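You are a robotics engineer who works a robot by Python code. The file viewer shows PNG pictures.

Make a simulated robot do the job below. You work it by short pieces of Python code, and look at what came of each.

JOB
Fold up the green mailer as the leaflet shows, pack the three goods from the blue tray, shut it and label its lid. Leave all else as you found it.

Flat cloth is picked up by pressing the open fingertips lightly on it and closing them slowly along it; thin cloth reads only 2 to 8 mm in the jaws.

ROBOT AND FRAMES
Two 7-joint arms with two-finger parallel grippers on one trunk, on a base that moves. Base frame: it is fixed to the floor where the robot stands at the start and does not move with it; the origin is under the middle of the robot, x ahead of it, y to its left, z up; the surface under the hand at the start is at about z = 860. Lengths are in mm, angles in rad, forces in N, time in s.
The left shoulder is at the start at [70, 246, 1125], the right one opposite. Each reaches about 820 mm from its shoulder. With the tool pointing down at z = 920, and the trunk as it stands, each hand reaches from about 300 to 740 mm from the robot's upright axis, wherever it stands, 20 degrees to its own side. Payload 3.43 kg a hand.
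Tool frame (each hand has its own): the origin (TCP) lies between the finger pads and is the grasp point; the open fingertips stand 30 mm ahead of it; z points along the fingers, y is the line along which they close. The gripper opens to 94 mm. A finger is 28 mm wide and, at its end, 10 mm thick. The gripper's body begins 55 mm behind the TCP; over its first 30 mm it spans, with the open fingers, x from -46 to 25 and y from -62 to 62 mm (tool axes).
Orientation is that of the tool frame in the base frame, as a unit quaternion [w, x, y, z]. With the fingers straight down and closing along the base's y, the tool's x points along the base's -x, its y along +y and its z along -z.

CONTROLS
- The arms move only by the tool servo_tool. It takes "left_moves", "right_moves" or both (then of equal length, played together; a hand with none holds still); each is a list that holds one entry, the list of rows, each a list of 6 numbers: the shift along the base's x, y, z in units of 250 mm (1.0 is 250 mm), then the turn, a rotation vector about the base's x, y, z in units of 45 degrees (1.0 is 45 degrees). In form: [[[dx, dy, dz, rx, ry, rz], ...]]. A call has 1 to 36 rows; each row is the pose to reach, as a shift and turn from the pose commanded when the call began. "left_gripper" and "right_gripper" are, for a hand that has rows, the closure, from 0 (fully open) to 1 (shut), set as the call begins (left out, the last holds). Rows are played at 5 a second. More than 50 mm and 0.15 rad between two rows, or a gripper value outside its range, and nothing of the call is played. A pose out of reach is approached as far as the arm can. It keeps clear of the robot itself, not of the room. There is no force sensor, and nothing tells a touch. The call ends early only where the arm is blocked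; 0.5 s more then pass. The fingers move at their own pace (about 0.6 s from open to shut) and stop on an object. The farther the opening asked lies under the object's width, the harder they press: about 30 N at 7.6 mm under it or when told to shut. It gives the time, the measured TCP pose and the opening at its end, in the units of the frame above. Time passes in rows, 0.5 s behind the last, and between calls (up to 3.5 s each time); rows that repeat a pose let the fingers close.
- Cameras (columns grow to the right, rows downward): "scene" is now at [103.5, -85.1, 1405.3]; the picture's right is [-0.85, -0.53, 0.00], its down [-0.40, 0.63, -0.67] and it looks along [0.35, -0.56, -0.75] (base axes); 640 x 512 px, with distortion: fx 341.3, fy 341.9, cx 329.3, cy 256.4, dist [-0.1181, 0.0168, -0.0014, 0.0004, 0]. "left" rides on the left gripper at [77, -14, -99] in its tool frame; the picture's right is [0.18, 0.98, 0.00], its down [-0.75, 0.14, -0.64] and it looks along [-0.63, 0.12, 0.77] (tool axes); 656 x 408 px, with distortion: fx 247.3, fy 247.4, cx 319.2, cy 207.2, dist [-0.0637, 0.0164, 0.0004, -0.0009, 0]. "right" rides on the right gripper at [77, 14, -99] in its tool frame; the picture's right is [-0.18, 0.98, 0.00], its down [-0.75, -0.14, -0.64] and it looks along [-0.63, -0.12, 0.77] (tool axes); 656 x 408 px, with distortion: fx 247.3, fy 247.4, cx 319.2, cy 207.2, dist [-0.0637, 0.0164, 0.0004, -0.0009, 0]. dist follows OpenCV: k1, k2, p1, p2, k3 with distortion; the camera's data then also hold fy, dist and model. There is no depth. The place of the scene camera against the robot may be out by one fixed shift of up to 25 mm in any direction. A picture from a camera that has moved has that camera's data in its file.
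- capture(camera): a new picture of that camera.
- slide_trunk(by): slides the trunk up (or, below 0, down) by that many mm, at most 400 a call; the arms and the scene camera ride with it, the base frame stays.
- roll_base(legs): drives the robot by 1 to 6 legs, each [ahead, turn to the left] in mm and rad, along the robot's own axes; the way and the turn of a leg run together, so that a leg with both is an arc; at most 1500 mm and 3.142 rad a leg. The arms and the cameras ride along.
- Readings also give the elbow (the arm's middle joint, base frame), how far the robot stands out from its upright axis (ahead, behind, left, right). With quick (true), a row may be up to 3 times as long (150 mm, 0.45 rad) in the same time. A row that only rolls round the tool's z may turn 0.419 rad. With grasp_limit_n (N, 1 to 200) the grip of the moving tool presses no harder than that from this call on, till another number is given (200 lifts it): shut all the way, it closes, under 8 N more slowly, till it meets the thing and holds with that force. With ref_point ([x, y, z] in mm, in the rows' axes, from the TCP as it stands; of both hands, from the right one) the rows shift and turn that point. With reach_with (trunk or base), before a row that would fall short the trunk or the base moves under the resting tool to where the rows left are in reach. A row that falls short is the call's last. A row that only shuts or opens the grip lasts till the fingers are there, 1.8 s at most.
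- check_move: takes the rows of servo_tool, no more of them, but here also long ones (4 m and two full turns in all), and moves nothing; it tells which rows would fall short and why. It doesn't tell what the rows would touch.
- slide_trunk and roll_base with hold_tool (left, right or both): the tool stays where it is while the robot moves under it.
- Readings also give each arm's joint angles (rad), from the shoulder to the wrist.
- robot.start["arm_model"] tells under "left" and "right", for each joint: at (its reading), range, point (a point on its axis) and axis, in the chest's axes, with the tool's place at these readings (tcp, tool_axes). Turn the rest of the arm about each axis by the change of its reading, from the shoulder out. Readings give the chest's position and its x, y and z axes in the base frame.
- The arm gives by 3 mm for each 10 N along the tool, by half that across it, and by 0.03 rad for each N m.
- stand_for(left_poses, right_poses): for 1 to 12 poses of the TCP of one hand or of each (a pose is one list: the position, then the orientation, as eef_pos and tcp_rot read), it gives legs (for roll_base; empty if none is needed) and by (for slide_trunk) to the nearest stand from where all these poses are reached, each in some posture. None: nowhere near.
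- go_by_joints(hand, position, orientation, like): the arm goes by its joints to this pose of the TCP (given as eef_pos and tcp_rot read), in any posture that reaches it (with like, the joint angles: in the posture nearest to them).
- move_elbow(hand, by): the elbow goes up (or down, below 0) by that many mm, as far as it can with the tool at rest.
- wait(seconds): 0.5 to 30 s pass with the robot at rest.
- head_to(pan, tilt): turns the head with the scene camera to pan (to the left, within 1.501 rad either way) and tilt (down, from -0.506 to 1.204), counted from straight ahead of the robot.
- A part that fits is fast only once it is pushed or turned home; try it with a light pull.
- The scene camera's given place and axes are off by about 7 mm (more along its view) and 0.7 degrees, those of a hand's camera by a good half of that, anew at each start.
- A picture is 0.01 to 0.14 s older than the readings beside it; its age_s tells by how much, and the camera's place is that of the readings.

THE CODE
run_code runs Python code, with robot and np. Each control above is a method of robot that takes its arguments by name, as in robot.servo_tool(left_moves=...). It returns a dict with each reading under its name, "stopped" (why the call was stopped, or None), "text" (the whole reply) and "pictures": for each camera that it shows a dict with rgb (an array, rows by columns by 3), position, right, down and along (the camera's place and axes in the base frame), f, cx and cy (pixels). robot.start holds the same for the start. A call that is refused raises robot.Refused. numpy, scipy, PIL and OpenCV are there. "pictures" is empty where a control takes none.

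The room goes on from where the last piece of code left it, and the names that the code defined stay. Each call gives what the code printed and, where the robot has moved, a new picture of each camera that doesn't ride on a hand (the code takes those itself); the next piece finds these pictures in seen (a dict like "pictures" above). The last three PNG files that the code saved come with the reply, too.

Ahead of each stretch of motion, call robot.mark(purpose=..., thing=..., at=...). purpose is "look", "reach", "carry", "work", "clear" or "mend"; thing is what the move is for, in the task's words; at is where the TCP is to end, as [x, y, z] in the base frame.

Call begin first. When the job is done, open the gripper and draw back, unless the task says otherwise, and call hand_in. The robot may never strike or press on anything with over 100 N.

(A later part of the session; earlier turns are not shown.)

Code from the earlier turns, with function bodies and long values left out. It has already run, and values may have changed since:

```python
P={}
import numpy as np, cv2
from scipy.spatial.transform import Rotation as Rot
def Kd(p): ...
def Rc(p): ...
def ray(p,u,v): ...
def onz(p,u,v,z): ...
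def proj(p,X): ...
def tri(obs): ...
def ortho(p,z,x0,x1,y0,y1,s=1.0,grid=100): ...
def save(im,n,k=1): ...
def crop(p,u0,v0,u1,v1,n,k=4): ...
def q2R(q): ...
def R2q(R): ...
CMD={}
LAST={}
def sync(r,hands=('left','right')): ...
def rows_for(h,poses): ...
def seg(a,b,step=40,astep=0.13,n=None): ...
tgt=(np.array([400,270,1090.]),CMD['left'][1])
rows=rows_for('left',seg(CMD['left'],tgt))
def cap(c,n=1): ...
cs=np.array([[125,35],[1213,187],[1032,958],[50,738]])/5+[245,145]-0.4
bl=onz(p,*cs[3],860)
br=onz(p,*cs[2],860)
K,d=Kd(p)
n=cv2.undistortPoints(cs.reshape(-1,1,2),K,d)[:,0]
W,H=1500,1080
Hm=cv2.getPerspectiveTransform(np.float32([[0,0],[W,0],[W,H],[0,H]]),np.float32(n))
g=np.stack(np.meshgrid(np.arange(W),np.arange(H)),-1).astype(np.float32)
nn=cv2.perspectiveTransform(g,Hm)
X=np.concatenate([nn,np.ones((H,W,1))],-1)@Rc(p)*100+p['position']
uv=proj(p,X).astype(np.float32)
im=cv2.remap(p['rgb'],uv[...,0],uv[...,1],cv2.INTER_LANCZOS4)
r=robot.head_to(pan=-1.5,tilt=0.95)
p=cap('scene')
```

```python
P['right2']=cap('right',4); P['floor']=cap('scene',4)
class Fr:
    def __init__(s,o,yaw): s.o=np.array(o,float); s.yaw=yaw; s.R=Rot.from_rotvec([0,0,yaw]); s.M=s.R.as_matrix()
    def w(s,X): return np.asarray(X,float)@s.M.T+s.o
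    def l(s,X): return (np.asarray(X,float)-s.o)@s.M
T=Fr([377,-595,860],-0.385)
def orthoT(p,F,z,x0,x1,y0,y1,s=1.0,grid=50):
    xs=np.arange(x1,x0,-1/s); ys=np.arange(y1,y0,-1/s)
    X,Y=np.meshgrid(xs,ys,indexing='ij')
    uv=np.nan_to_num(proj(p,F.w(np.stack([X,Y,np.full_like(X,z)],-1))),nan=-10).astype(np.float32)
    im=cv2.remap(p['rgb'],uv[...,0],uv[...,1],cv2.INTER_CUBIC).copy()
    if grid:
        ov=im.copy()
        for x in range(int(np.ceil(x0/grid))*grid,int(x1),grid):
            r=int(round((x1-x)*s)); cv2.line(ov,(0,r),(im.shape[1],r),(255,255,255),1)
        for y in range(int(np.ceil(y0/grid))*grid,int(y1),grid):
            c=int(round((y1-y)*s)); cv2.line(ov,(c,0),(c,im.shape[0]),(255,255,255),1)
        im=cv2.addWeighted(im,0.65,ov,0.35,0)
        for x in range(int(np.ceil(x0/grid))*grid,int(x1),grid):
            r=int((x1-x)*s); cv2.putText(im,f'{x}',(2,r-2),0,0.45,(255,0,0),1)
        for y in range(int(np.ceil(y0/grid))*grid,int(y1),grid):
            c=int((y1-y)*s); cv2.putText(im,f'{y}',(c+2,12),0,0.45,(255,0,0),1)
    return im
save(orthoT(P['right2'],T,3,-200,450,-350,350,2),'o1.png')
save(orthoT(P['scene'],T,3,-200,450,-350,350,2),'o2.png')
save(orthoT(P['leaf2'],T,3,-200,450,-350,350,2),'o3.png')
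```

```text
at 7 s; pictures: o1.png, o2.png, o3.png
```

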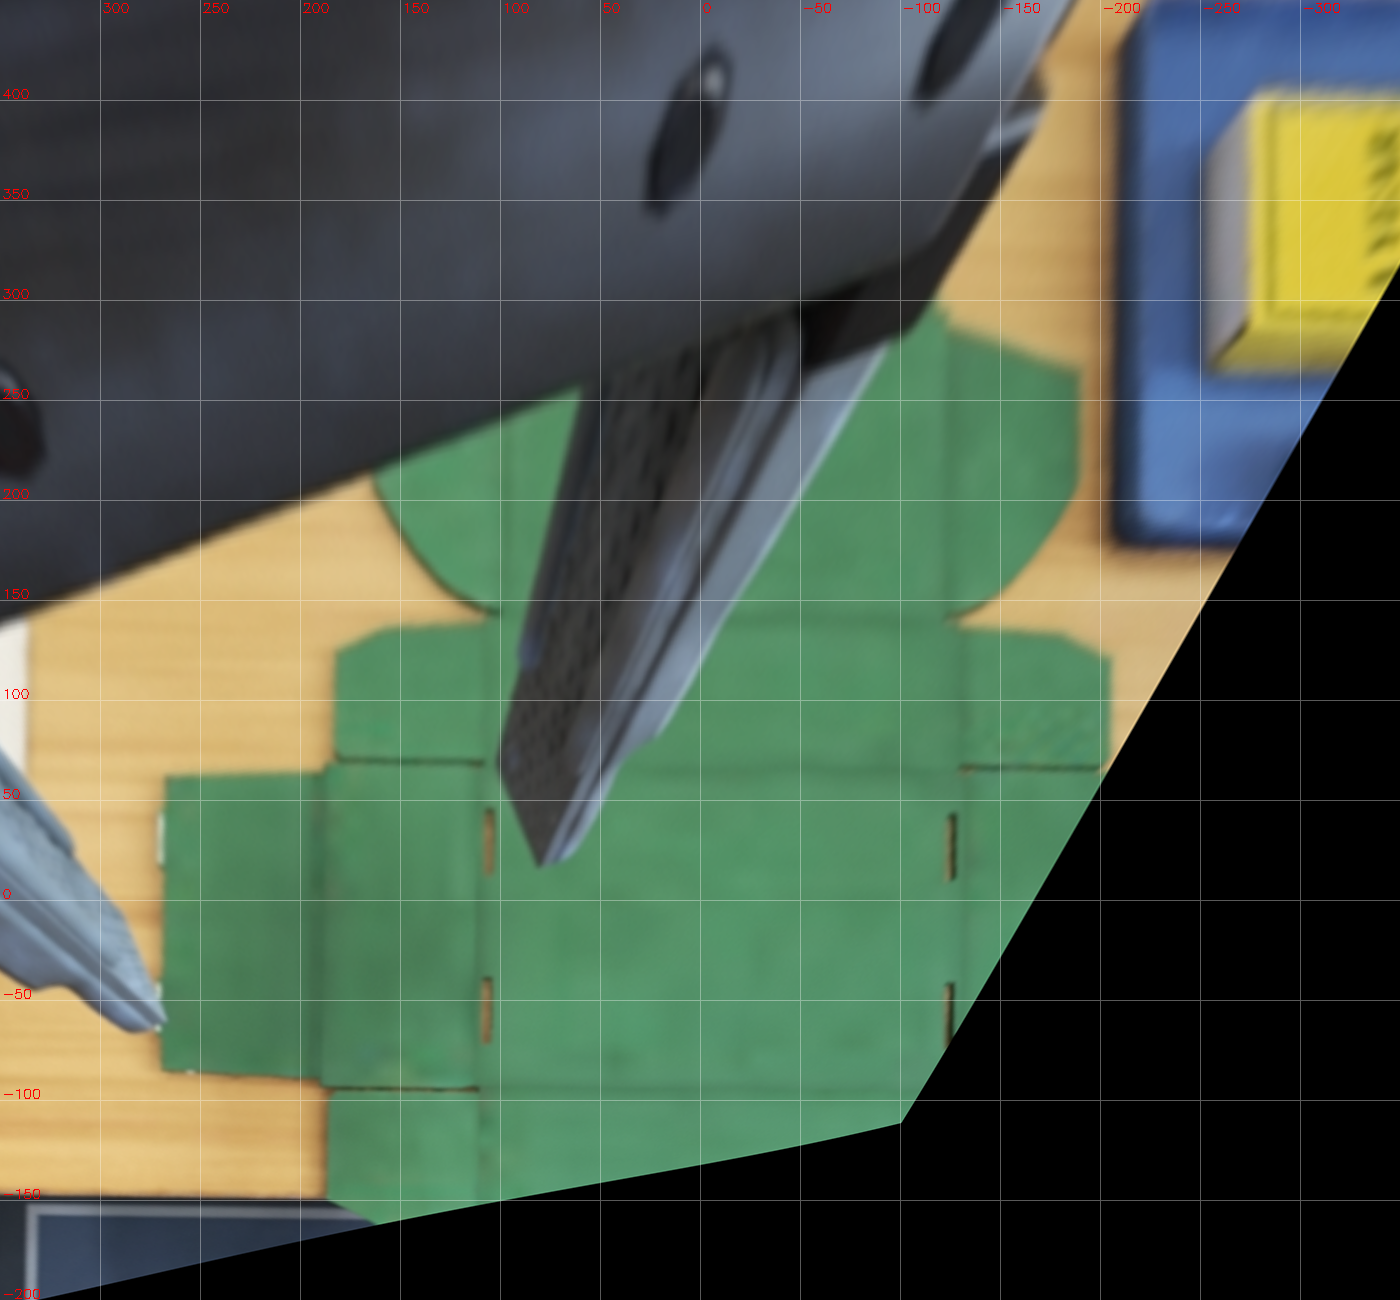

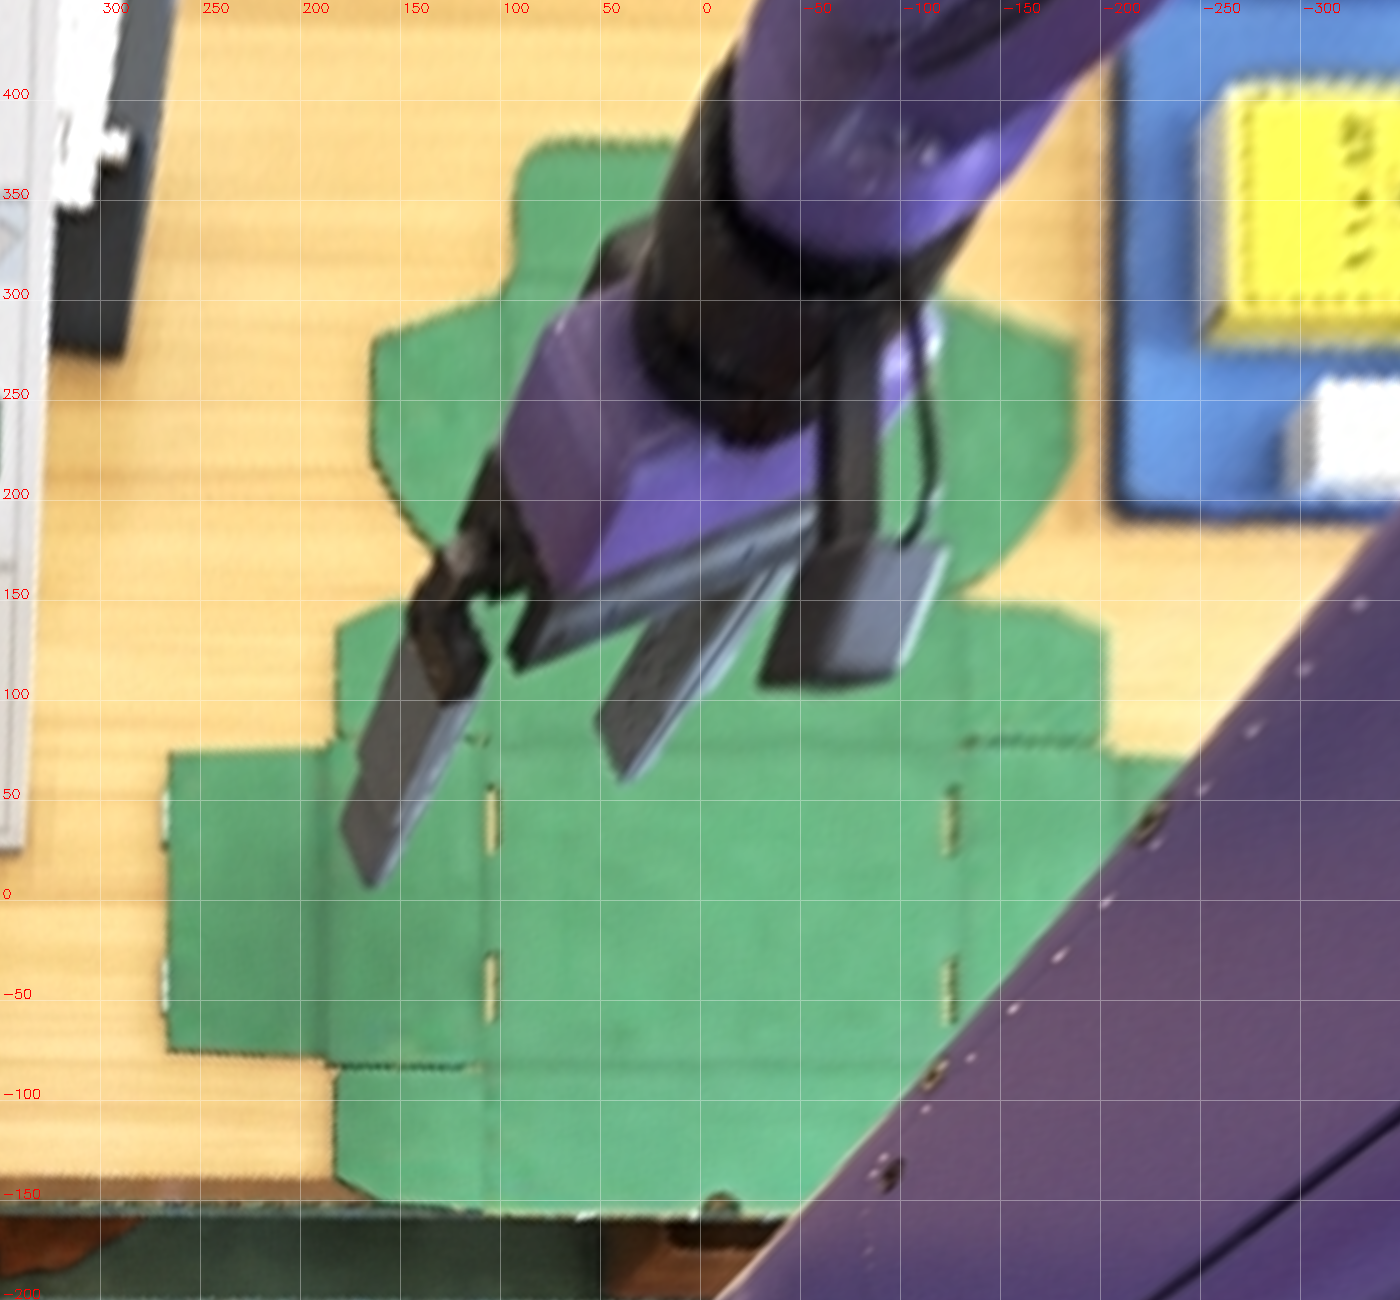

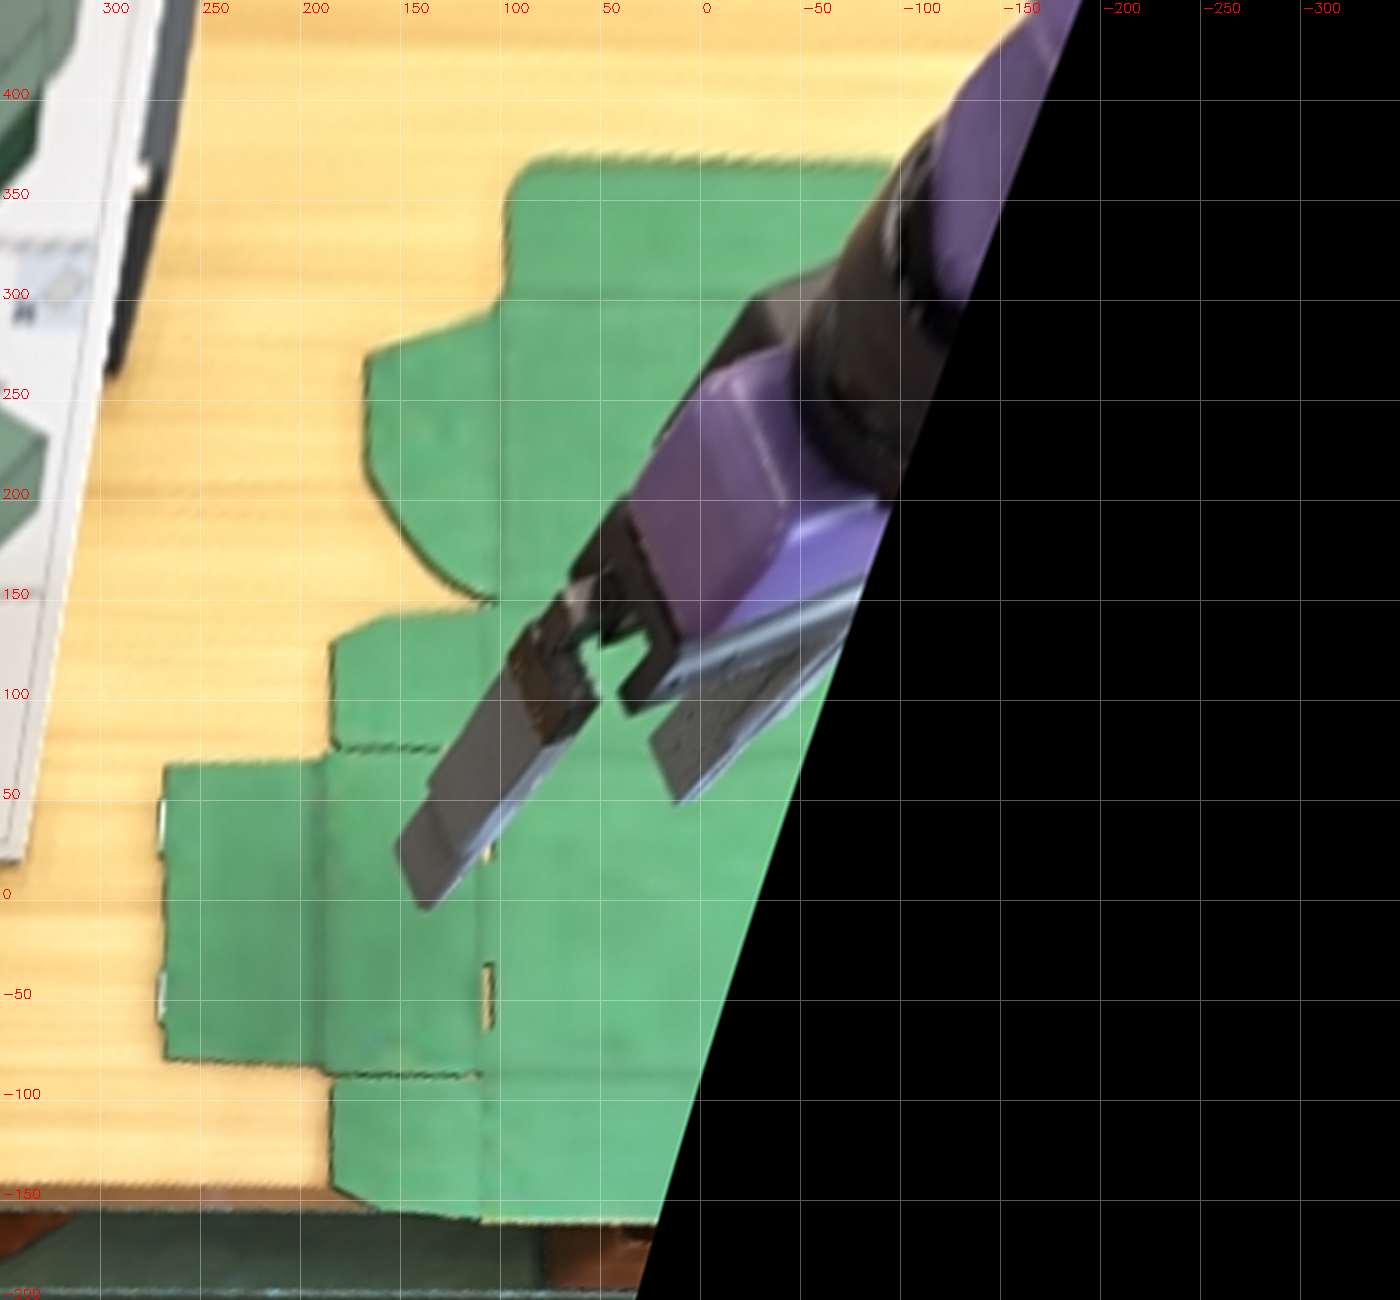

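```python
T=Fr(T.w([-12,-11,0]),-0.388)
rp=T.l([-1.2,3.1,0]); print(rp)
Rr=45.0
leg2=rp[1]-Rr
legs=[[0,float(T.yaw-np.pi/2-0.006)],[float(leg2),0],[float(Rr*np.pi/2),float(np.pi/2)]]
print(legs)
end=T.w([rp[0]+Rr+370,-400,166])
robot.mark(purpose="reach",thing="green mailer",at=list(map(float,end)))
r=robot.roll_base(legs=legs); print(r['text'])
r=robot.head_to(pan=0.0,tilt=0.9); sync(r)
print(T.l(r['robot x, y, heading'][:2]+[0]), r['robot x, y, heading'][2]-T.yaw)
p=cap('scene',3); P['front']=p
save(p['rgb'],'s.png',2)
save(orthoT(p,T,3,-200,550,-500,450,1.5),'o1.png')
```

```text
[-564.40439594  421.59036357 -860.        ]
[[0, -1.9647963267948965], [376.59036357114724, 0], [70.68583470577035, 1.5707963267948966]]
time_s: 18.3
left_eef_pos: [349.7, -322.1, 1082.7]
left_tcp_rot: [-0.001, 0.208, 0.978, 0.0]
left_finger_gap: 94.0
left_joint angles: [2.939, 0.946, 0.471, 2.117, -0.415, -1.716, 1.239]
left_elbow: [187.9, -29.4, 1299.5]
right_eef_pos: [47.9, -925.5, 1021.3]
right_tcp_rot: [0.0, 0.209, 0.978, -0.001]
right_finger_gap: 94.3
right_joint angles: [2.946, -0.059, -0.527, 2.162, 0.461, -0.991, -0.379]
right_elbow: [-84.1, -693.0, 1406.1]
trunk travel left (down, up): [-705.0, 135.0]
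robot x, y, heading: [-127.1, -410.8, -0.423]
stands out: [454.0, 272.0, 553.0, 464.0]
chest position: [-127.1, -409.0, 1131.4]
chest axes: [[0.9131, -0.4077, 0.0015], [0.4077, 0.9131, 0.0007], [-0.0017, 0.0, 1.0]]
head pan, tilt: [-1.497, 0.948]
[-524.35191397   -9.17618421 -860.        ] -0.034999999999999976
at 20 s; pictures: scene, s.png, o1.png
```

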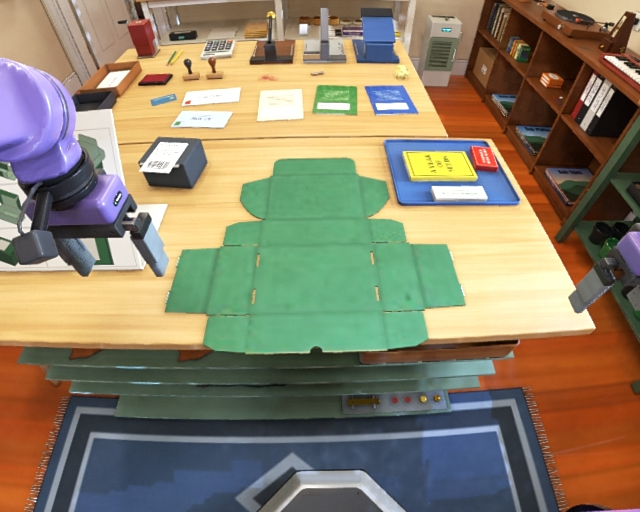

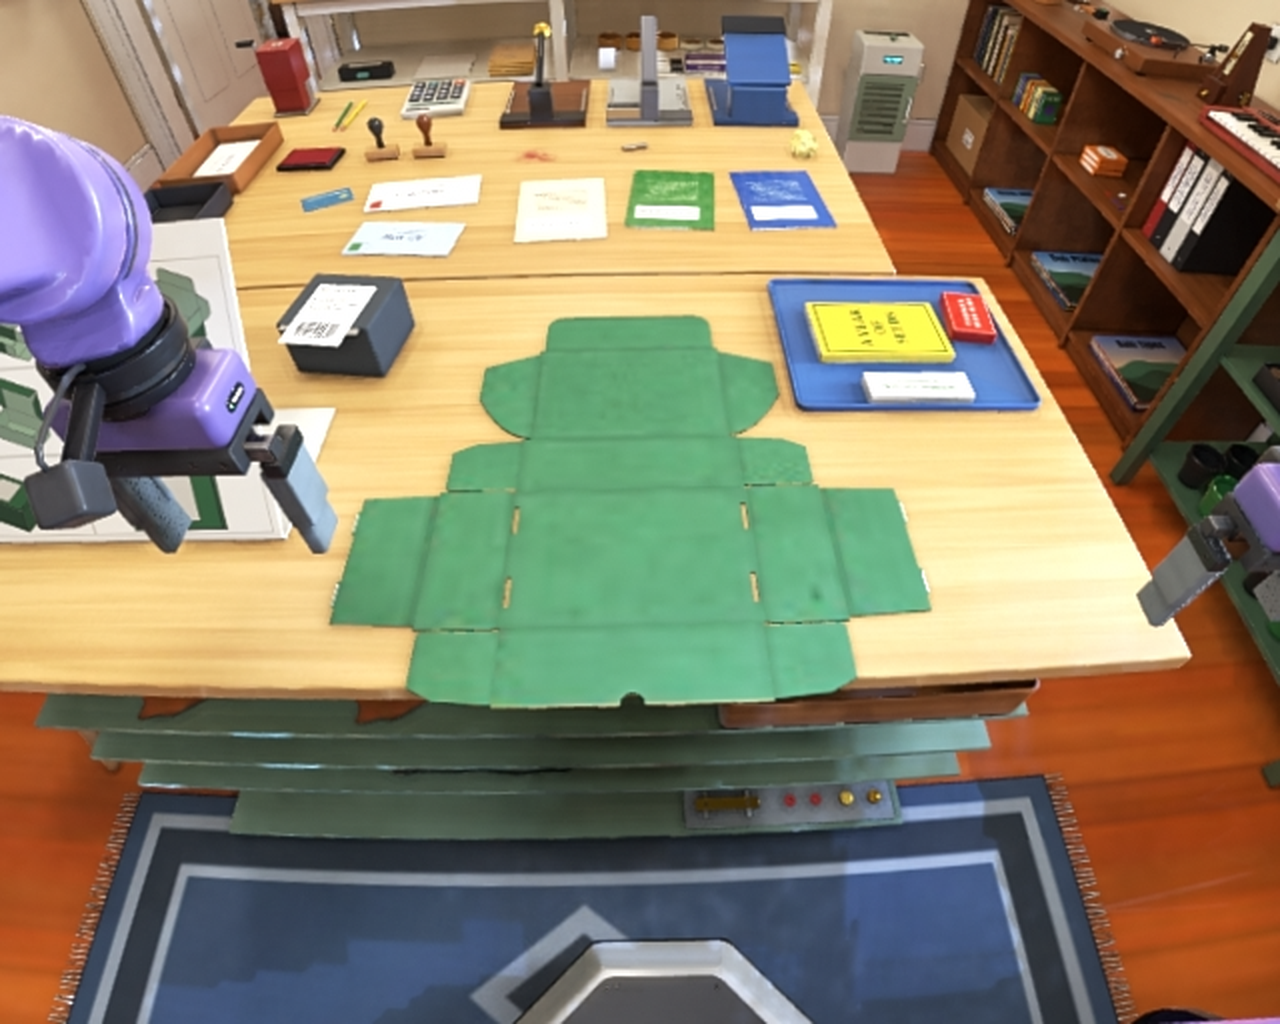

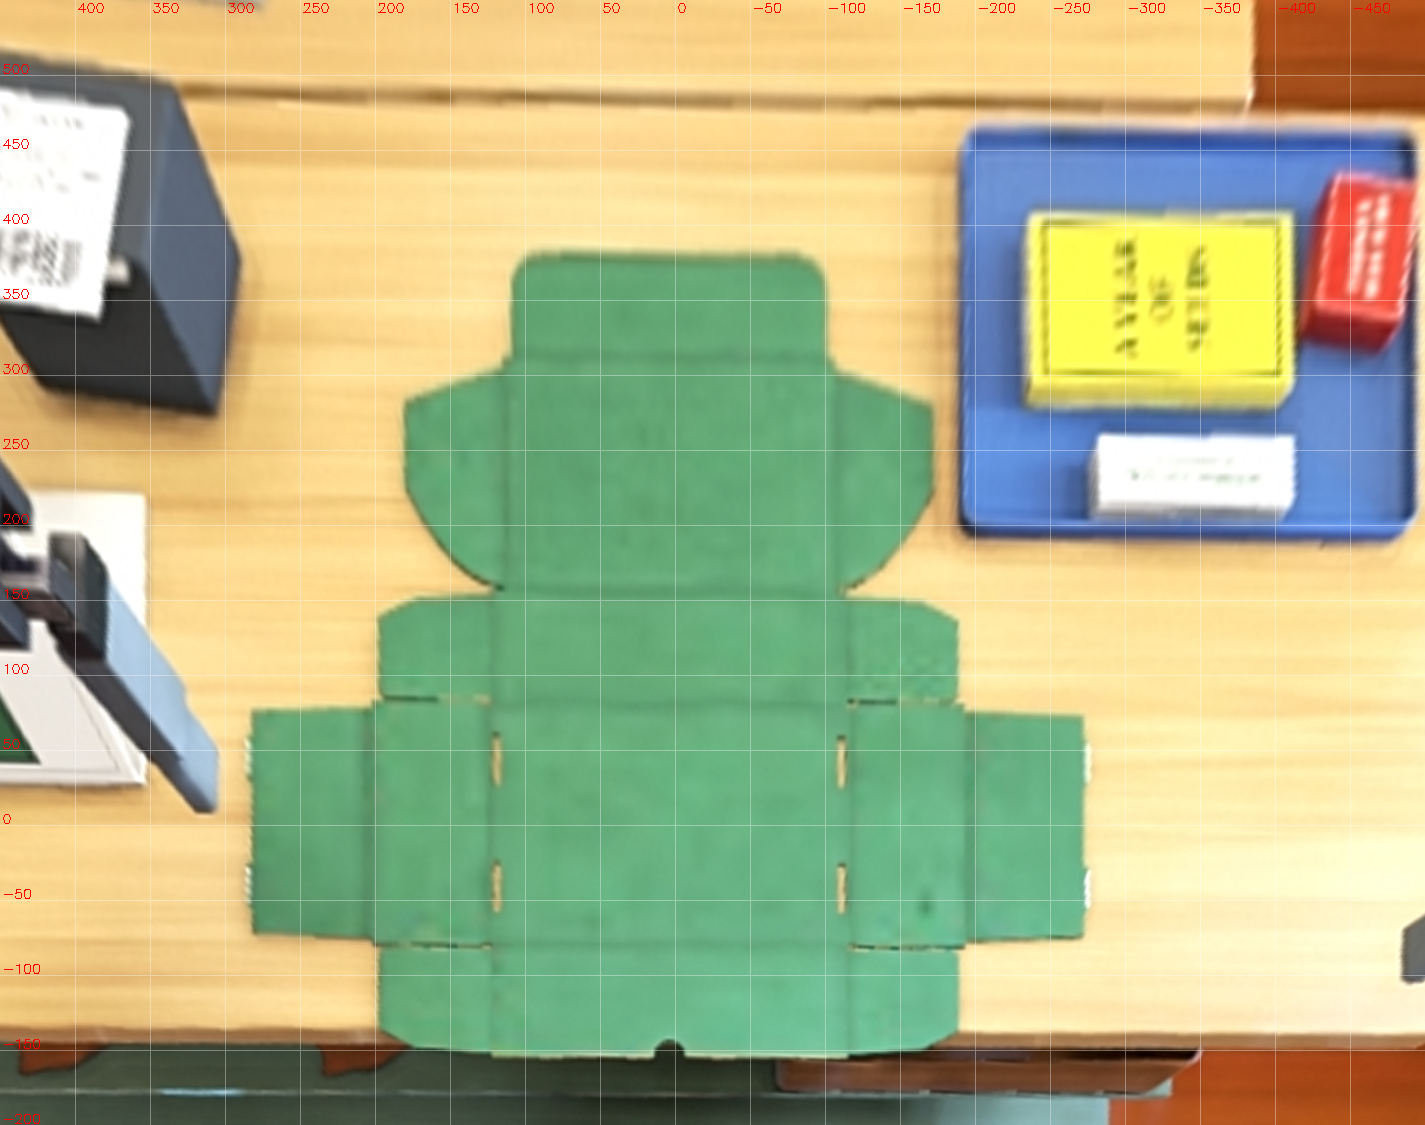

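```python
A=np.array
def unit(v): v=A(v,float); return v/np.linalg.norm(v)
def ori(z,x):
    "tool orientation in frame T: z pointing, x = camera side"
    z=unit(z); x=A(x,float); x=unit(x-z*(x@z)); return Rot.from_matrix(np.stack([x,np.cross(z,x),z],1))
def rx(a): return Rot.from_euler('x',a,degrees=True)
def ry(a): return Rot.from_euler('y',a,degrees=True)
def rz(a): return Rot.from_euler('z',a,degrees=True)
DOWN=ori([0,0,-1],[-1,0,0])
def W(pose,F=None): F=F or T; return (F.w(pose[0]),F.R*pose[1])
def L(pose,F=None): F=F or T; return (F.l(pose[0]),F.R.inv()*pose[1])
def at(pt,R,off=(0,0,30)):
    "TCP pose so that the tool point off lies at pt"
    return (A(pt,float)-R.apply(A(off,float)),R)
def meas(h,r=None):
    r=r or LAST; return (A(r[h+'_eef_pos'],float),q2R(r[h+'_tcp_rot']))
def resample(poses,step=40,astep=0.13,n=None,smooth=0):
    "poses: list starting with the present pose; even rows along the polyline"
    if smooth:
        for _ in range(smooth):
            q=[poses[0]]
            for i,(a,b) in enumerate(zip(poses[:-1],poses[1:])):
                s=seg(a,b,n=4)
                if i>0: q.append(s[0])
                if i<len(poses)-2: q.append(s[2])
            poses=q+[poses[-1]]
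    c=[0]
    for a,b in zip(poses[:-1],poses[1:]):
        c.append(c[-1]+max(np.linalg.norm(b[0]-a[0])/step,(b[1]*a[1].inv()).magnitude()/astep,1e-6))
    if n is None: n=max(1,int(np.ceil(c[-1]-1e-3)))
    out=[]
    for s in np.linspace(0,c[-1],n+1)[1:]:
        i=min(np.searchsorted(c,s,side='left'),len(c)-1); i=max(i,1); t=(s-c[i-1])/(c[i]-c[i-1])
        a,b=poses[i-1],poses[i]
        out.append((a[0]+(b[0]-a[0])*t,Rot.from_rotvec((b[1]*a[1].inv()).as_rotvec()*t)*a[1]))
    return out
def path(h,wps,F=None,start=None,**k):
    return resample([start or CMD[h]]+[W(w,F) for w in wps],**k)
def pad(a,b):
    n=max(len(a),len(b)); return a+[a[-1]]*(n-len(a)),b+[b[-1]]*(n-len(b))
def chk(left=None,right=None):
    kw={}
    if left and right: left,right=pad(left,right)
    for h,ps in (('left',left),('right',right)):
        if ps:
            if len(ps)>36: ps=[ps[int(round(i))] for i in np.linspace(0,len(ps)-1,36)]
            kw[h+'_moves']=[rows_for(h,ps)]
    print(robot.check_move(**kw)['text'])
def status(hs=('left','right'),F=None):
    for h in hs:
        m=L(meas(h),F); c=L(CMD[h],F)
        print(h,'tcp',m[0].round(1),'err',(m[0]-c[0]).round(1),'aerr',np.degrees((m[1]*c[1].inv()).as_rotvec()).round(1),'z',m[1].apply([0,0,1]).round(2),'gap',LAST[h+'_finger_gap'],'q',np.round(LAST[h+'_joint angles'],2),'elb',(F or T).l(LAST[h+'_elbow']).round())
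def go(left=None,right=None,lg=None,rg=None,quiet=False,**kw):
    if left and right: left,right=pad(left,right)
    n=len(left or right); ok=True
    for i in range(0,n,36):
        a=dict(kw)
        for h,ps,g in (('left',left,lg),('right',right,rg)):
            if ps:
                a[h+'_moves']=[rows_for(h,ps[i:i+36])]
                if g is not None: a[h+'_gripper']=float(g)
        r=robot.servo_tool(**a); LAST.update(r); LAST['_text']=r['text']
        for h,ps in (('left',left),('right',right)):
            if ps: CMD[h]=ps[i:i+36][-1]
        extra=[l for l in r['text'].split('\n') if not l.startswith(('time_s','left_','right_','trunk travel','robot x','stands out','chest','head pan','left joints allow','right joints allow'))]
        if r['stopped'] or extra:
            print('STOPPED:',r['stopped'],extra)
            if r['stopped']: ok=False; sync(r,[h for h,ps in (('left',left),('right',right)) if ps]); break
    if not quiet: print('t',r['time_s'],'chest',T.l(r['chest position']).round(1)); status()
    return ok
def mark(purpose,thing,pose): robot.mark(purpose=purpose,thing=thing,at=[float(v) for v in pose[0]])
# own arm model
AM=robot.start['arm_model']
def fk(h,q):
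    m=AM[h]; R=np.eye(3); t=np.zeros(3); pts=[]
    for i in range(7):
        ax=A(m['axis'][i]); p=A(m['point'][i]); pts.append(R@p+t)
        Ri=Rot.from_rotvec(ax*(q[i]-m['at'][i])).as_matrix()
        t=t+R@(p-Ri@p); R=R@Ri
    return R@A(m['tcp'])+t, R@A(m['tool_axes']).T, pts
from scipy.optimize import least_squares
def ik(h,pose,q0,chest=None):
    c=A(LAST['chest position']) if chest is None else chest; C=A(LAST['chest axes']).T
    C=Rot.from_matrix(C).as_matrix()
    if abs(np.arctan2(C[1,0],C[0,0])-LAST['robot x, y, heading'][2])>0.05: C=C.T
    p=C.T@(pose[0]-c); R=C.T@pose[1].as_matrix(); rg=A(AM[h]['range']); q0=np.clip(q0,rg[:,0]+0.031,rg[:,1]-0.031)
    def f(q):
        a,b,_=fk(h,q); return np.r_[a-p,200*Rot.from_matrix(b@R.T).as_rotvec(),0.5*(q-q0)]
    s=least_squares(f,q0,bounds=(rg[:,0]+0.03,rg[:,1]-0.03)); return s.x,np.linalg.norm(s.fun[:6])
print(LAST['chest axes'],LAST['chest position'])
for h in ('left','right'): print(ik(h,meas(h),A(LAST[h+'_joint angles'])),LAST[h+'_joint angles'])
status()
PUSH=ry(-45)*DOWN; print(PUSH.apply([0,0,1]),PUSH.apply([1,0,0]))
lp=path('left',[at([0,30,40],DOWN),at([10,30,0],DOWN)])
rp=path('right',[at([-190,-120,30],PUSH,(-14,0,30)),at([-150,-85,-25],PUSH,(-14,0,30)),at([-130,-85,40],PUSH,(-14,0,30)),at([-50,-85,50],PUSH,(-14,0,30))])
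chk(lp,rp)
```

```text
[[0.9131, -0.4078, 0.0018], [0.4078, 0.9131, 0.0004], [-0.0018, 0.0004, 1.0]] [-127.2, -408.6, 1131.4]
(array([ 2.93706   ,  0.95855958,  0.49019887,  2.10935132, -0.40293493,
       -1.74710179,  1.25574702]), np.float64(0.0001275157361001142)) [2.941, 0.948, 0.471, 2.119, -0.415, -1.716, 1.239]
(array([ 2.93706   , -0.11013842, -0.54816333,  2.16415655,  0.53189103,
       -1.01998986, -0.41960201]), np.float64(0.0004538218333246895)) [2.948, -0.059, -0.527, 2.164, 0.461, -0.991, -0.379]
left tcp [-117.1  253.6  222.9] err [0. 0. 0.] aerr [0. 0. 0.] z [ 0.  0. -1.] gap 94.0 q [ 2.94  0.95  0.47  2.12 -0.42 -1.72  1.24] elb [-376.  462.  437.]
right tcp [-168.2 -419.1  161.8] err [0. 0. 0.] aerr [0. 0. 0.] z [ 0. -0. -1.] gap 94.3 q [ 2.95 -0.06 -0.53  2.16  0.46 -0.99 -0.38] elb [-380. -256.  545.]
[ 0.70710678  0.         -0.70710678] [-0.70710678  0.         -0.70710678]
right hand would fall short: row 2, 3, 4, 5, 6, 7, 8, 9, 10, 11, 12, 13, 14 (row 2: the arm would meet the robot's body; short by 21.0 mm and 0.052 rad; another posture of the arm reaches the last pose; with reach_with the robot looks for a place from which the rows are in reach)
at 20 s; pictures: scene
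```

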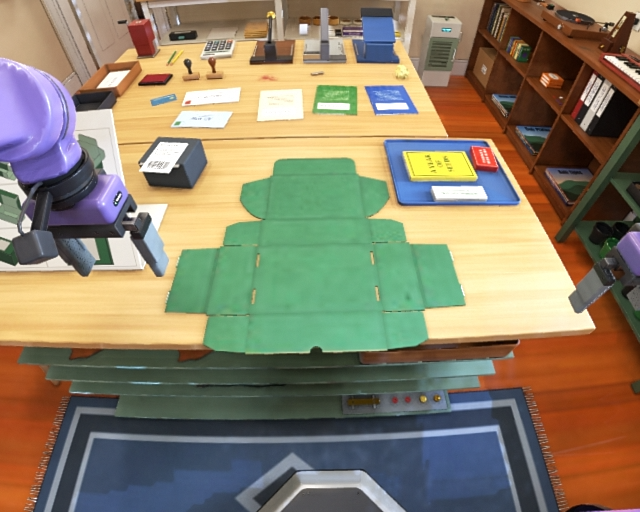

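```python
def chestframe(chest=None):
    c=A(LAST['chest position']) if chest is None else A(chest,float)
    return c,Rot.from_matrix(A(LAST['chest axes']).T).as_matrix()
def ik_sw(h,pose,sw,q0=None,chest=None):
    "sw: elbow angle about the shoulder-wrist line, 0 = outward level, + = up (deg)"
    c,C=chestframe(chest); p=C.T@(pose[0]-c); R=C.T@pose[1].as_matrix(); s=1 if h=='left' else -1
    S=A(AM[h]['point'][1]); Wp=p-190*R[:,2]; d=unit(Wp-S)
    o=A([0,s,0.]); o=unit(o-d*(o@d)); u=np.cross(d,o)*s
    want=np.cos(np.radians(sw))*o+np.sin(np.radians(sw))*u
    rg=A(AM[h]['range']); best=None
    def f(q):
        a,b,pts=fk(h,q); e=pts[3]-S; e=unit(e-d*(e@d))
        return np.r_[a-p,200*Rot.from_matrix(b@R.T).as_rotvec(),30*(e-want)]
    q0=A(LAST[h+'_joint angles']) if q0 is None else A(q0)
    s_=least_squares(f,np.clip(q0,rg[:,0]+0.011,rg[:,1]-0.011),bounds=(rg[:,0]+0.01,rg[:,1]-0.01))
    q=s_.x; e=C@fk(h,q)[2][3]+c
    return q,np.linalg.norm(s_.fun[:6]),np.linalg.norm(s_.fun[6:])/30,T.l(e)
def scan(h,poseT,q0=None,sws=(-60,-30,0,30,60),chest=None):
    for sw in sws:
        q,e,e2,el=ik_sw(h,W(poseT),sw,q0,chest); print('  ',sw,q.round(2),round(e,1),round(e2,2),el.round())
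qR=[1.5,0.8,0.5,1.8,0,-1.5,0]
print('right push start'); scan('right',at([-150,-85,-25],PUSH,(-14,0,30)),qR)
print('right push end'); scan('right',at([-50,-85,50],PUSH,(-14,0,30)),qR)
print('right now'); scan('right',L(meas('right')))
print('left hold'); scan('left',at([10,30,0],DOWN))
print('left hold pulled'); scan('left',at([-60,30,0],DOWN))
```

```text
right push start
   -60 [-0.28  0.28  2.3   2.46 -1.14  1.79 -2.99] 0.7 0.03 [-524. -313.  -13.]
   -30 [ 0.16  0.55  2.03  2.46 -1.03  2.07 -2.75] 0.0 0.0 [-413. -387.   11.]
   0 [ 0.77  0.68  1.57  2.46 -0.78  2.2  -2.37] 0.0 0.0 [-297. -419.   91.]
   30 [ 1.39  0.55  1.11  2.46 -0.39  2.08 -1.85] 0.0 0.0 [-214. -393.  206.]
   60 [ 1.85  0.26  0.83  2.46  0.02  1.79 -1.29] 0.0 0.0 [-185. -317.  326.]
right push end
   -60 [ 0.26  0.23  2.38  2.31 -2.55 -2.19  1.48] 0.0 0.0 [-369. -306.   -5.]
   -30 [ 0.69  0.54  2.07  2.31 -2.19 -2.19  1.93] 0.0 0.0 [-290. -389.   74.]
   0 [ 1.29  0.67  1.57  2.31 -1.99 -1.96  2.22] 0.0 0.0 [-233. -420.  197.]
   30 [ 1.88  0.54  1.07  2.31 -1.92 -1.6   2.42] 0.0 0.0 [-215. -391.  333.]
   60 [ 2.31  0.23  0.76  2.31 -1.92 -1.19  2.59] 0.0 0.0 [-240. -310.  444.]
right now
   -60 [ 2.96 -0.06 -0.53  2.16  0.46 -1.01 -0.36] 2.0 1.98 [-385. -256.  546.]
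   -30 [ 2.96 -0.02 -0.51  2.14  0.42 -1.02 -0.32] 5.9 1.84 [-385. -267.  546.]
   0 [ 2.96  0.   -0.51  2.13  0.39 -1.02 -0.3 ] 8.1 1.56 [-386. -273.  545.]
   30 [ 2.96 -0.   -0.51  2.13  0.39 -1.02 -0.3 ] 7.9 1.18 [-386. -272.  546.]
   60 [ 2.96 -0.02 -0.51  2.14  0.42 -1.02 -0.33] 5.6 0.74 [-385. -266.  546.]
left hold
   -60 [ 0.82  0.08  2.48  1.47 -1.26 -2.85  2.07] 0.3 0.03 [-220.  234.   84.]
   -30 [ 1.09  0.31  2.08  1.47 -1.23 -2.32  1.86] 0.0 0.0 [-187.  292.  147.]
   0 [ 1.47  0.4   1.57  1.47 -1.07 -1.84  1.68] 0.0 0.0 [-168.  314.  239.]
   30 [ 1.85  0.31  1.06  1.47 -0.83 -1.42  1.46] 0.0 0.0 [-169.  291.  332.]
   60 [ 2.14  0.06  0.64  1.47 -0.43 -1.09  1.15] 0.0 0.0 [-190.  229.  402.]
left hold pulled
   -60 [ 0.78  0.26  2.31  1.78 -1.03 -2.85  2.34] 1.9 0.23 [-230.  284.   78.]
   -30 [ 0.99  0.4   2.08  1.77 -1.13 -2.43  2.12] 0.0 0.0 [-205.  318.  127.]
   0 [ 1.45  0.51  1.57  1.77 -1.09 -1.86  1.89] 0.0 0.0 [-179.  344.  235.]
   30 [ 1.92  0.4   1.06  1.77 -0.92 -1.37  1.66] 0.0 0.0 [-180.  317.  346.]
   60 [ 2.25  0.12  0.67  1.77 -0.56 -0.97  1.31] 0.0 0.0 [-208.  245.  431.]
at 20 s; pictures: none, as the robot has not moved
```

```python
PUSH=ry(-32)*DOWN
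CU=(-14,0,30)
qR=[1.8,0.5,1.1,2.2,1.0,-1.5,-1.5]
for nm,ps in [('pre',at([-200,-130,60],PUSH,CU)),('start',at([-150,-85,-25],PUSH,CU)),('end',at([-50,-85,50],PUSH,CU)),('flap',at([160,-180,0],ry(-15)*DOWN)),('scoop',at([160,-160,10],rx(65)*DOWN))]:
    print(nm,ps[1].apply([0,0,1]).round(2)); scan('right',ps,qR,sws=(-20,0,20,40,60))
```

```text
pre [ 0.53  0.   -0.85]
   -20 [ 1.11  0.59  1.81  2.5  -0.42  2.85 -2.76] 52.5 0.14 [-234. -399.  158.]
   0 [ 1.36  0.61  1.63  2.5   0.05  2.48 -2.31] 52.5 0.0 [-219. -405.  215.]
   20 [ 1.78  0.58  1.34  2.5   0.54  2.01 -1.88] 52.5 0.0 [-214. -399.  312.]
   40 [ 2.15  0.46  1.1   2.5   0.89  1.6  -1.6 ] 52.5 0.0 [-233. -368.  403.]
   60 [ 2.47  0.28  0.93  2.5   1.18  1.22 -1.41] 52.5 0.0 [-274. -318.  478.]
start [ 0.53  0.   -0.85]
   -20 [ 0.59  0.62  1.9   2.43 -0.62  2.31 -2.65] 0.0 0.0 [-319. -405.   61.]
   0 [ 1.01  0.67  1.57  2.43 -0.28  2.14 -2.25] 0.0 0.0 [-261. -420.  136.]
   20 [ 1.44  0.62  1.24  2.43  0.04  1.9  -1.86] 0.0 0.0 [-219. -408.  223.]
   40 [ 1.79  0.47  0.99  2.43  0.31  1.62 -1.51] 0.0 0.0 [-200. -372.  310.]
   60 [ 2.08  0.25  0.81  2.43  0.52  1.33 -1.19] 0.0 0.0 [-206. -315.  388.]
end [ 0.53  0.   -0.85]
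   -20 [ 1.04  0.6   1.93  2.22 -0.09  2.18 -2.58] 0.0 0.0 [-243. -404.  145.]
   0 [ 1.44  0.66  1.57  2.22  0.29  1.87 -2.21] 0.0 0.0 [-224. -418.  234.]
   20 [ 1.84  0.6   1.21  2.22  0.6   1.55 -1.9 ] 0.0 0.0 [-220. -404.  324.]
   40 [ 2.17  0.44  0.93  2.22  0.85  1.22 -1.64] 0.0 0.0 [-233. -366.  405.]
   60 [ 2.43  0.22  0.73  2.22  1.08  0.89 -1.43] 0.0 0.0 [-261. -306.  468.]
flap [ 0.26  0.   -0.97]
   -20 [ 1.28  0.35  1.94  1.02 -1.56 -1.72  1.1 ] 0.0 0.0 [-193. -338.  197.]
   0 [ 1.48  0.39  1.57  1.02 -1.34 -1.52  1.08] 0.0 0.0 [-188. -346.  239.]
   20 [ 1.67  0.35  1.2   1.02 -1.1  -1.33  1.02] 0.0 0.0 [-185. -338.  282.]
   40 [ 1.83  0.26  0.86  1.02 -0.83 -1.14  0.91] 0.0 0.0 [-184. -317.  320.]
   60 [ 1.95  0.12  0.53  1.02 -0.49 -0.98  0.74] 0.0 0.0 [-186. -284.  349.]
scoop [ 0.    0.91 -0.42]
   -20 [ 1.33  0.23  1.39  0.19  0.29 -1.76  0.27] 18.6 0.0 [-185. -302.  193.]
   0 [ 1.34  0.23  1.31  0.19  0.37 -1.76  0.26] 18.6 0.0 [-185. -302.  193.]
   20 [ 1.36  0.22  1.13  0.19  0.54 -1.75  0.24] 18.6 0.0 [-185. -302.  193.]
   40 [ 1.37  0.22  1.06  0.19  0.62 -1.75  0.24] 18.6 0.0 [-185. -302.  193.]
   60 [ 1.4   0.19  0.65  0.19  1.03 -1.77  0.21] 18.6 0.0 [-185. -302.  193.]
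at 20 s; pictures: none, as the robot has not moved
```

```python
lp=path('left',[at([-20,100,110],DOWN),at([10,55,25],DOWN)],smooth=2,step=42)
chk(lp)
mark('reach','green mailer (hold its base down)',lp[-1])
go(left=lp)
P['l1']=cap('left',3); P['r1']=cap('right',3)
save(P['l1']['rgb'],'l.png',2); save(P['r1']['rgb'],'r.png',2)
save(orthoT(P['l1'],T,2,-60,200,-200,300,2.5,grid=20),'o1.png')
```

```text
every row is in reach
t 22.4 chest [-525.6   -7.2  271.8]
left tcp [11.4 57.7 54. ] err [ 1.4  2.7 -1. ] aerr [-0.1 -0.  -0. ] z [ 0. -0. -1.] gap 94.0 q [ 2.09  0.25  0.79  1.52 -0.6  -1.23  1.26] elb [-188.  282.  389.]
right tcp [-167.3 -418.9  162.2] err [0.9 0.2 0.4] aerr [0. 0. 0.] z [ 0. -0. -1.] gap 94.3 q [ 2.95 -0.06 -0.53  2.16  0.46 -0.99 -0.38] elb [-380. -256.  545.]
at 22 s; pictures: scene, l.png, r.png, o1.png
```

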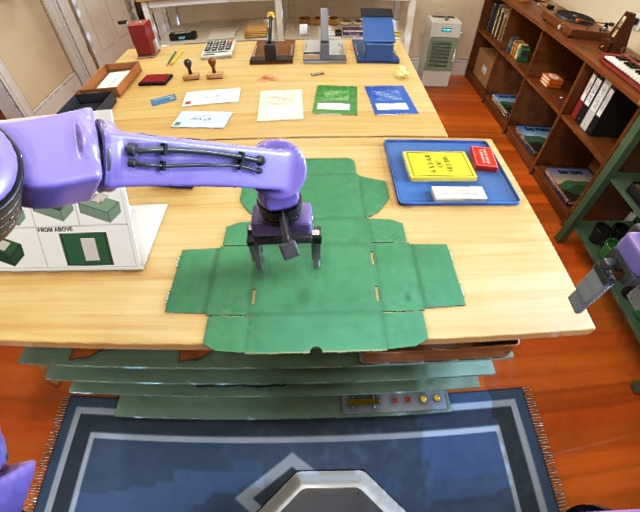

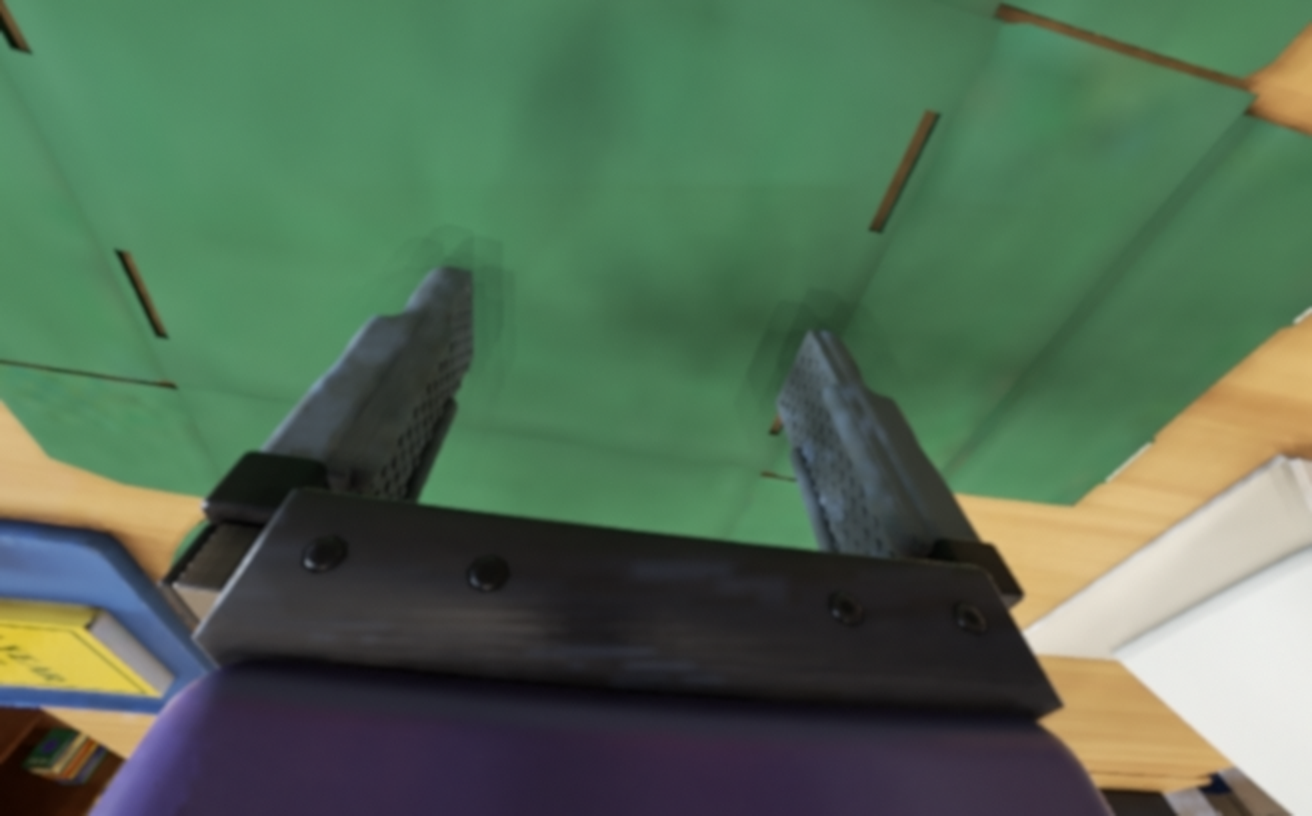

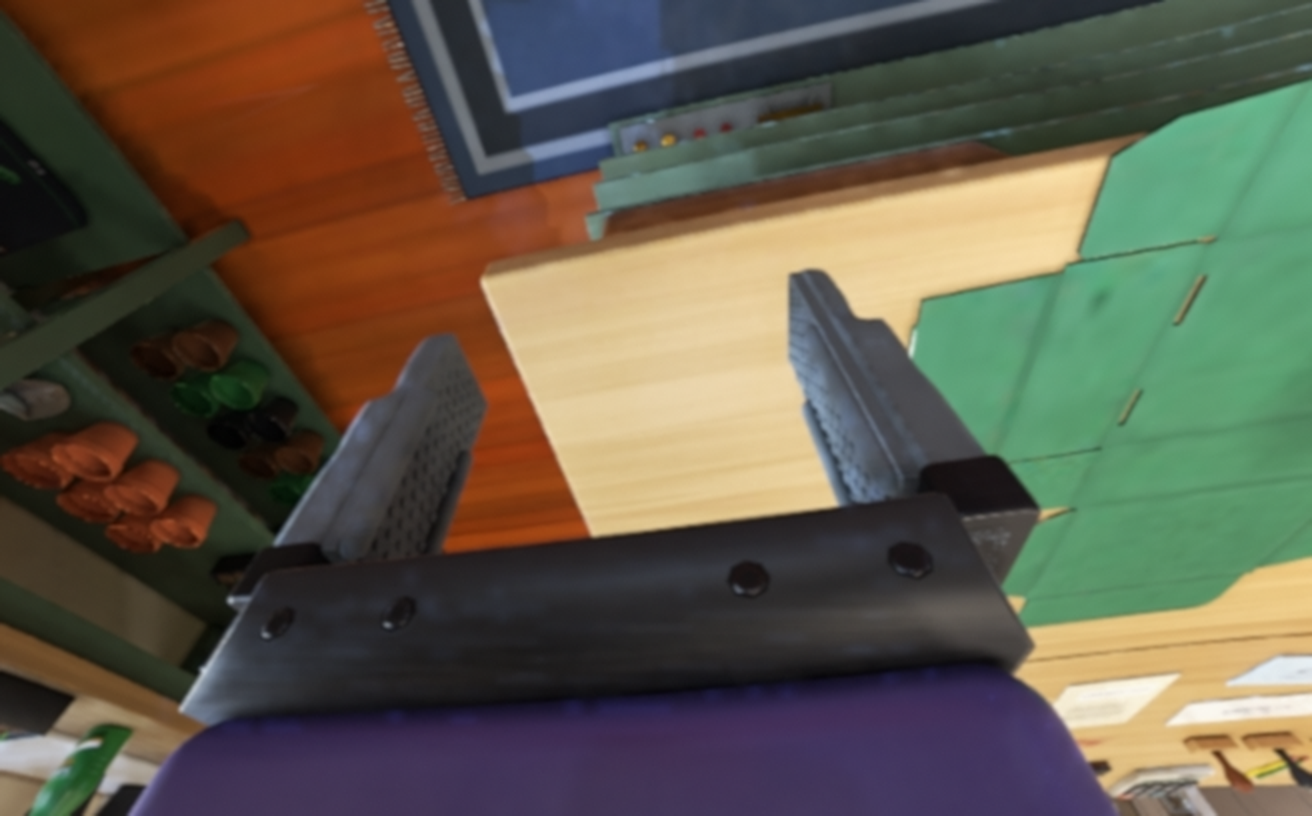

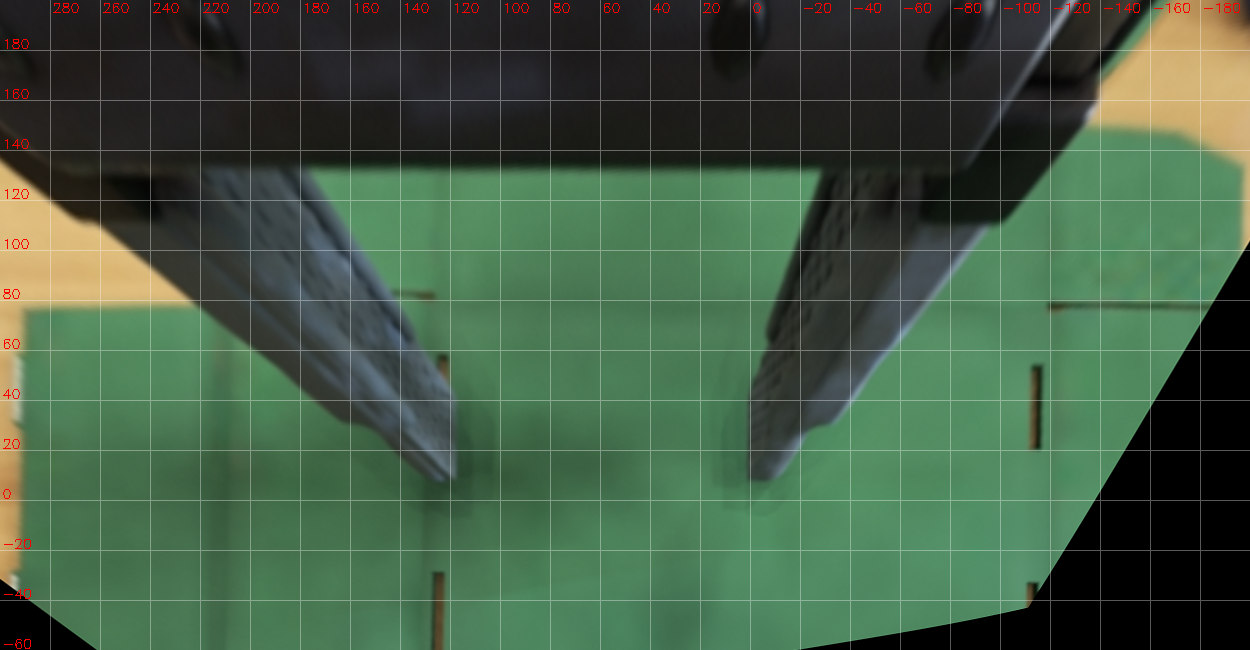

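```python
lp=path('left',[at([9,53,12],DOWN)],n=2)+[W(at([9,53,z],DOWN)) for z in (8,5,2)]
mark('work','green mailer (hold its base down)',lp[-1])
go(left=lp)
P['l2']=cap('left',2); save(P['l2']['rgb'],'l.png',2)
```

```text
t 23.7 chest [-525.3   -7.3  271.6]
left tcp [ 8.7 51.9 33.5] err [-0.3 -1.1  1.5] aerr [-0.1 -0.  -0. ] z [ 0. -0. -1.] gap 94.0 q [ 2.05  0.24  0.78  1.52 -0.65 -1.19  1.27] elb [-177.  281.  383.]
right tcp [-167.1 -419.   162.2] err [1.  0.1 0.4] aerr [0. 0. 0.] z [ 0. -0. -1.] gap 94.3 q [ 2.95 -0.06 -0.53  2.16  0.46 -0.99 -0.38] elb [-380. -256.  545.]
at 24 s; pictures: scene, l.png
```

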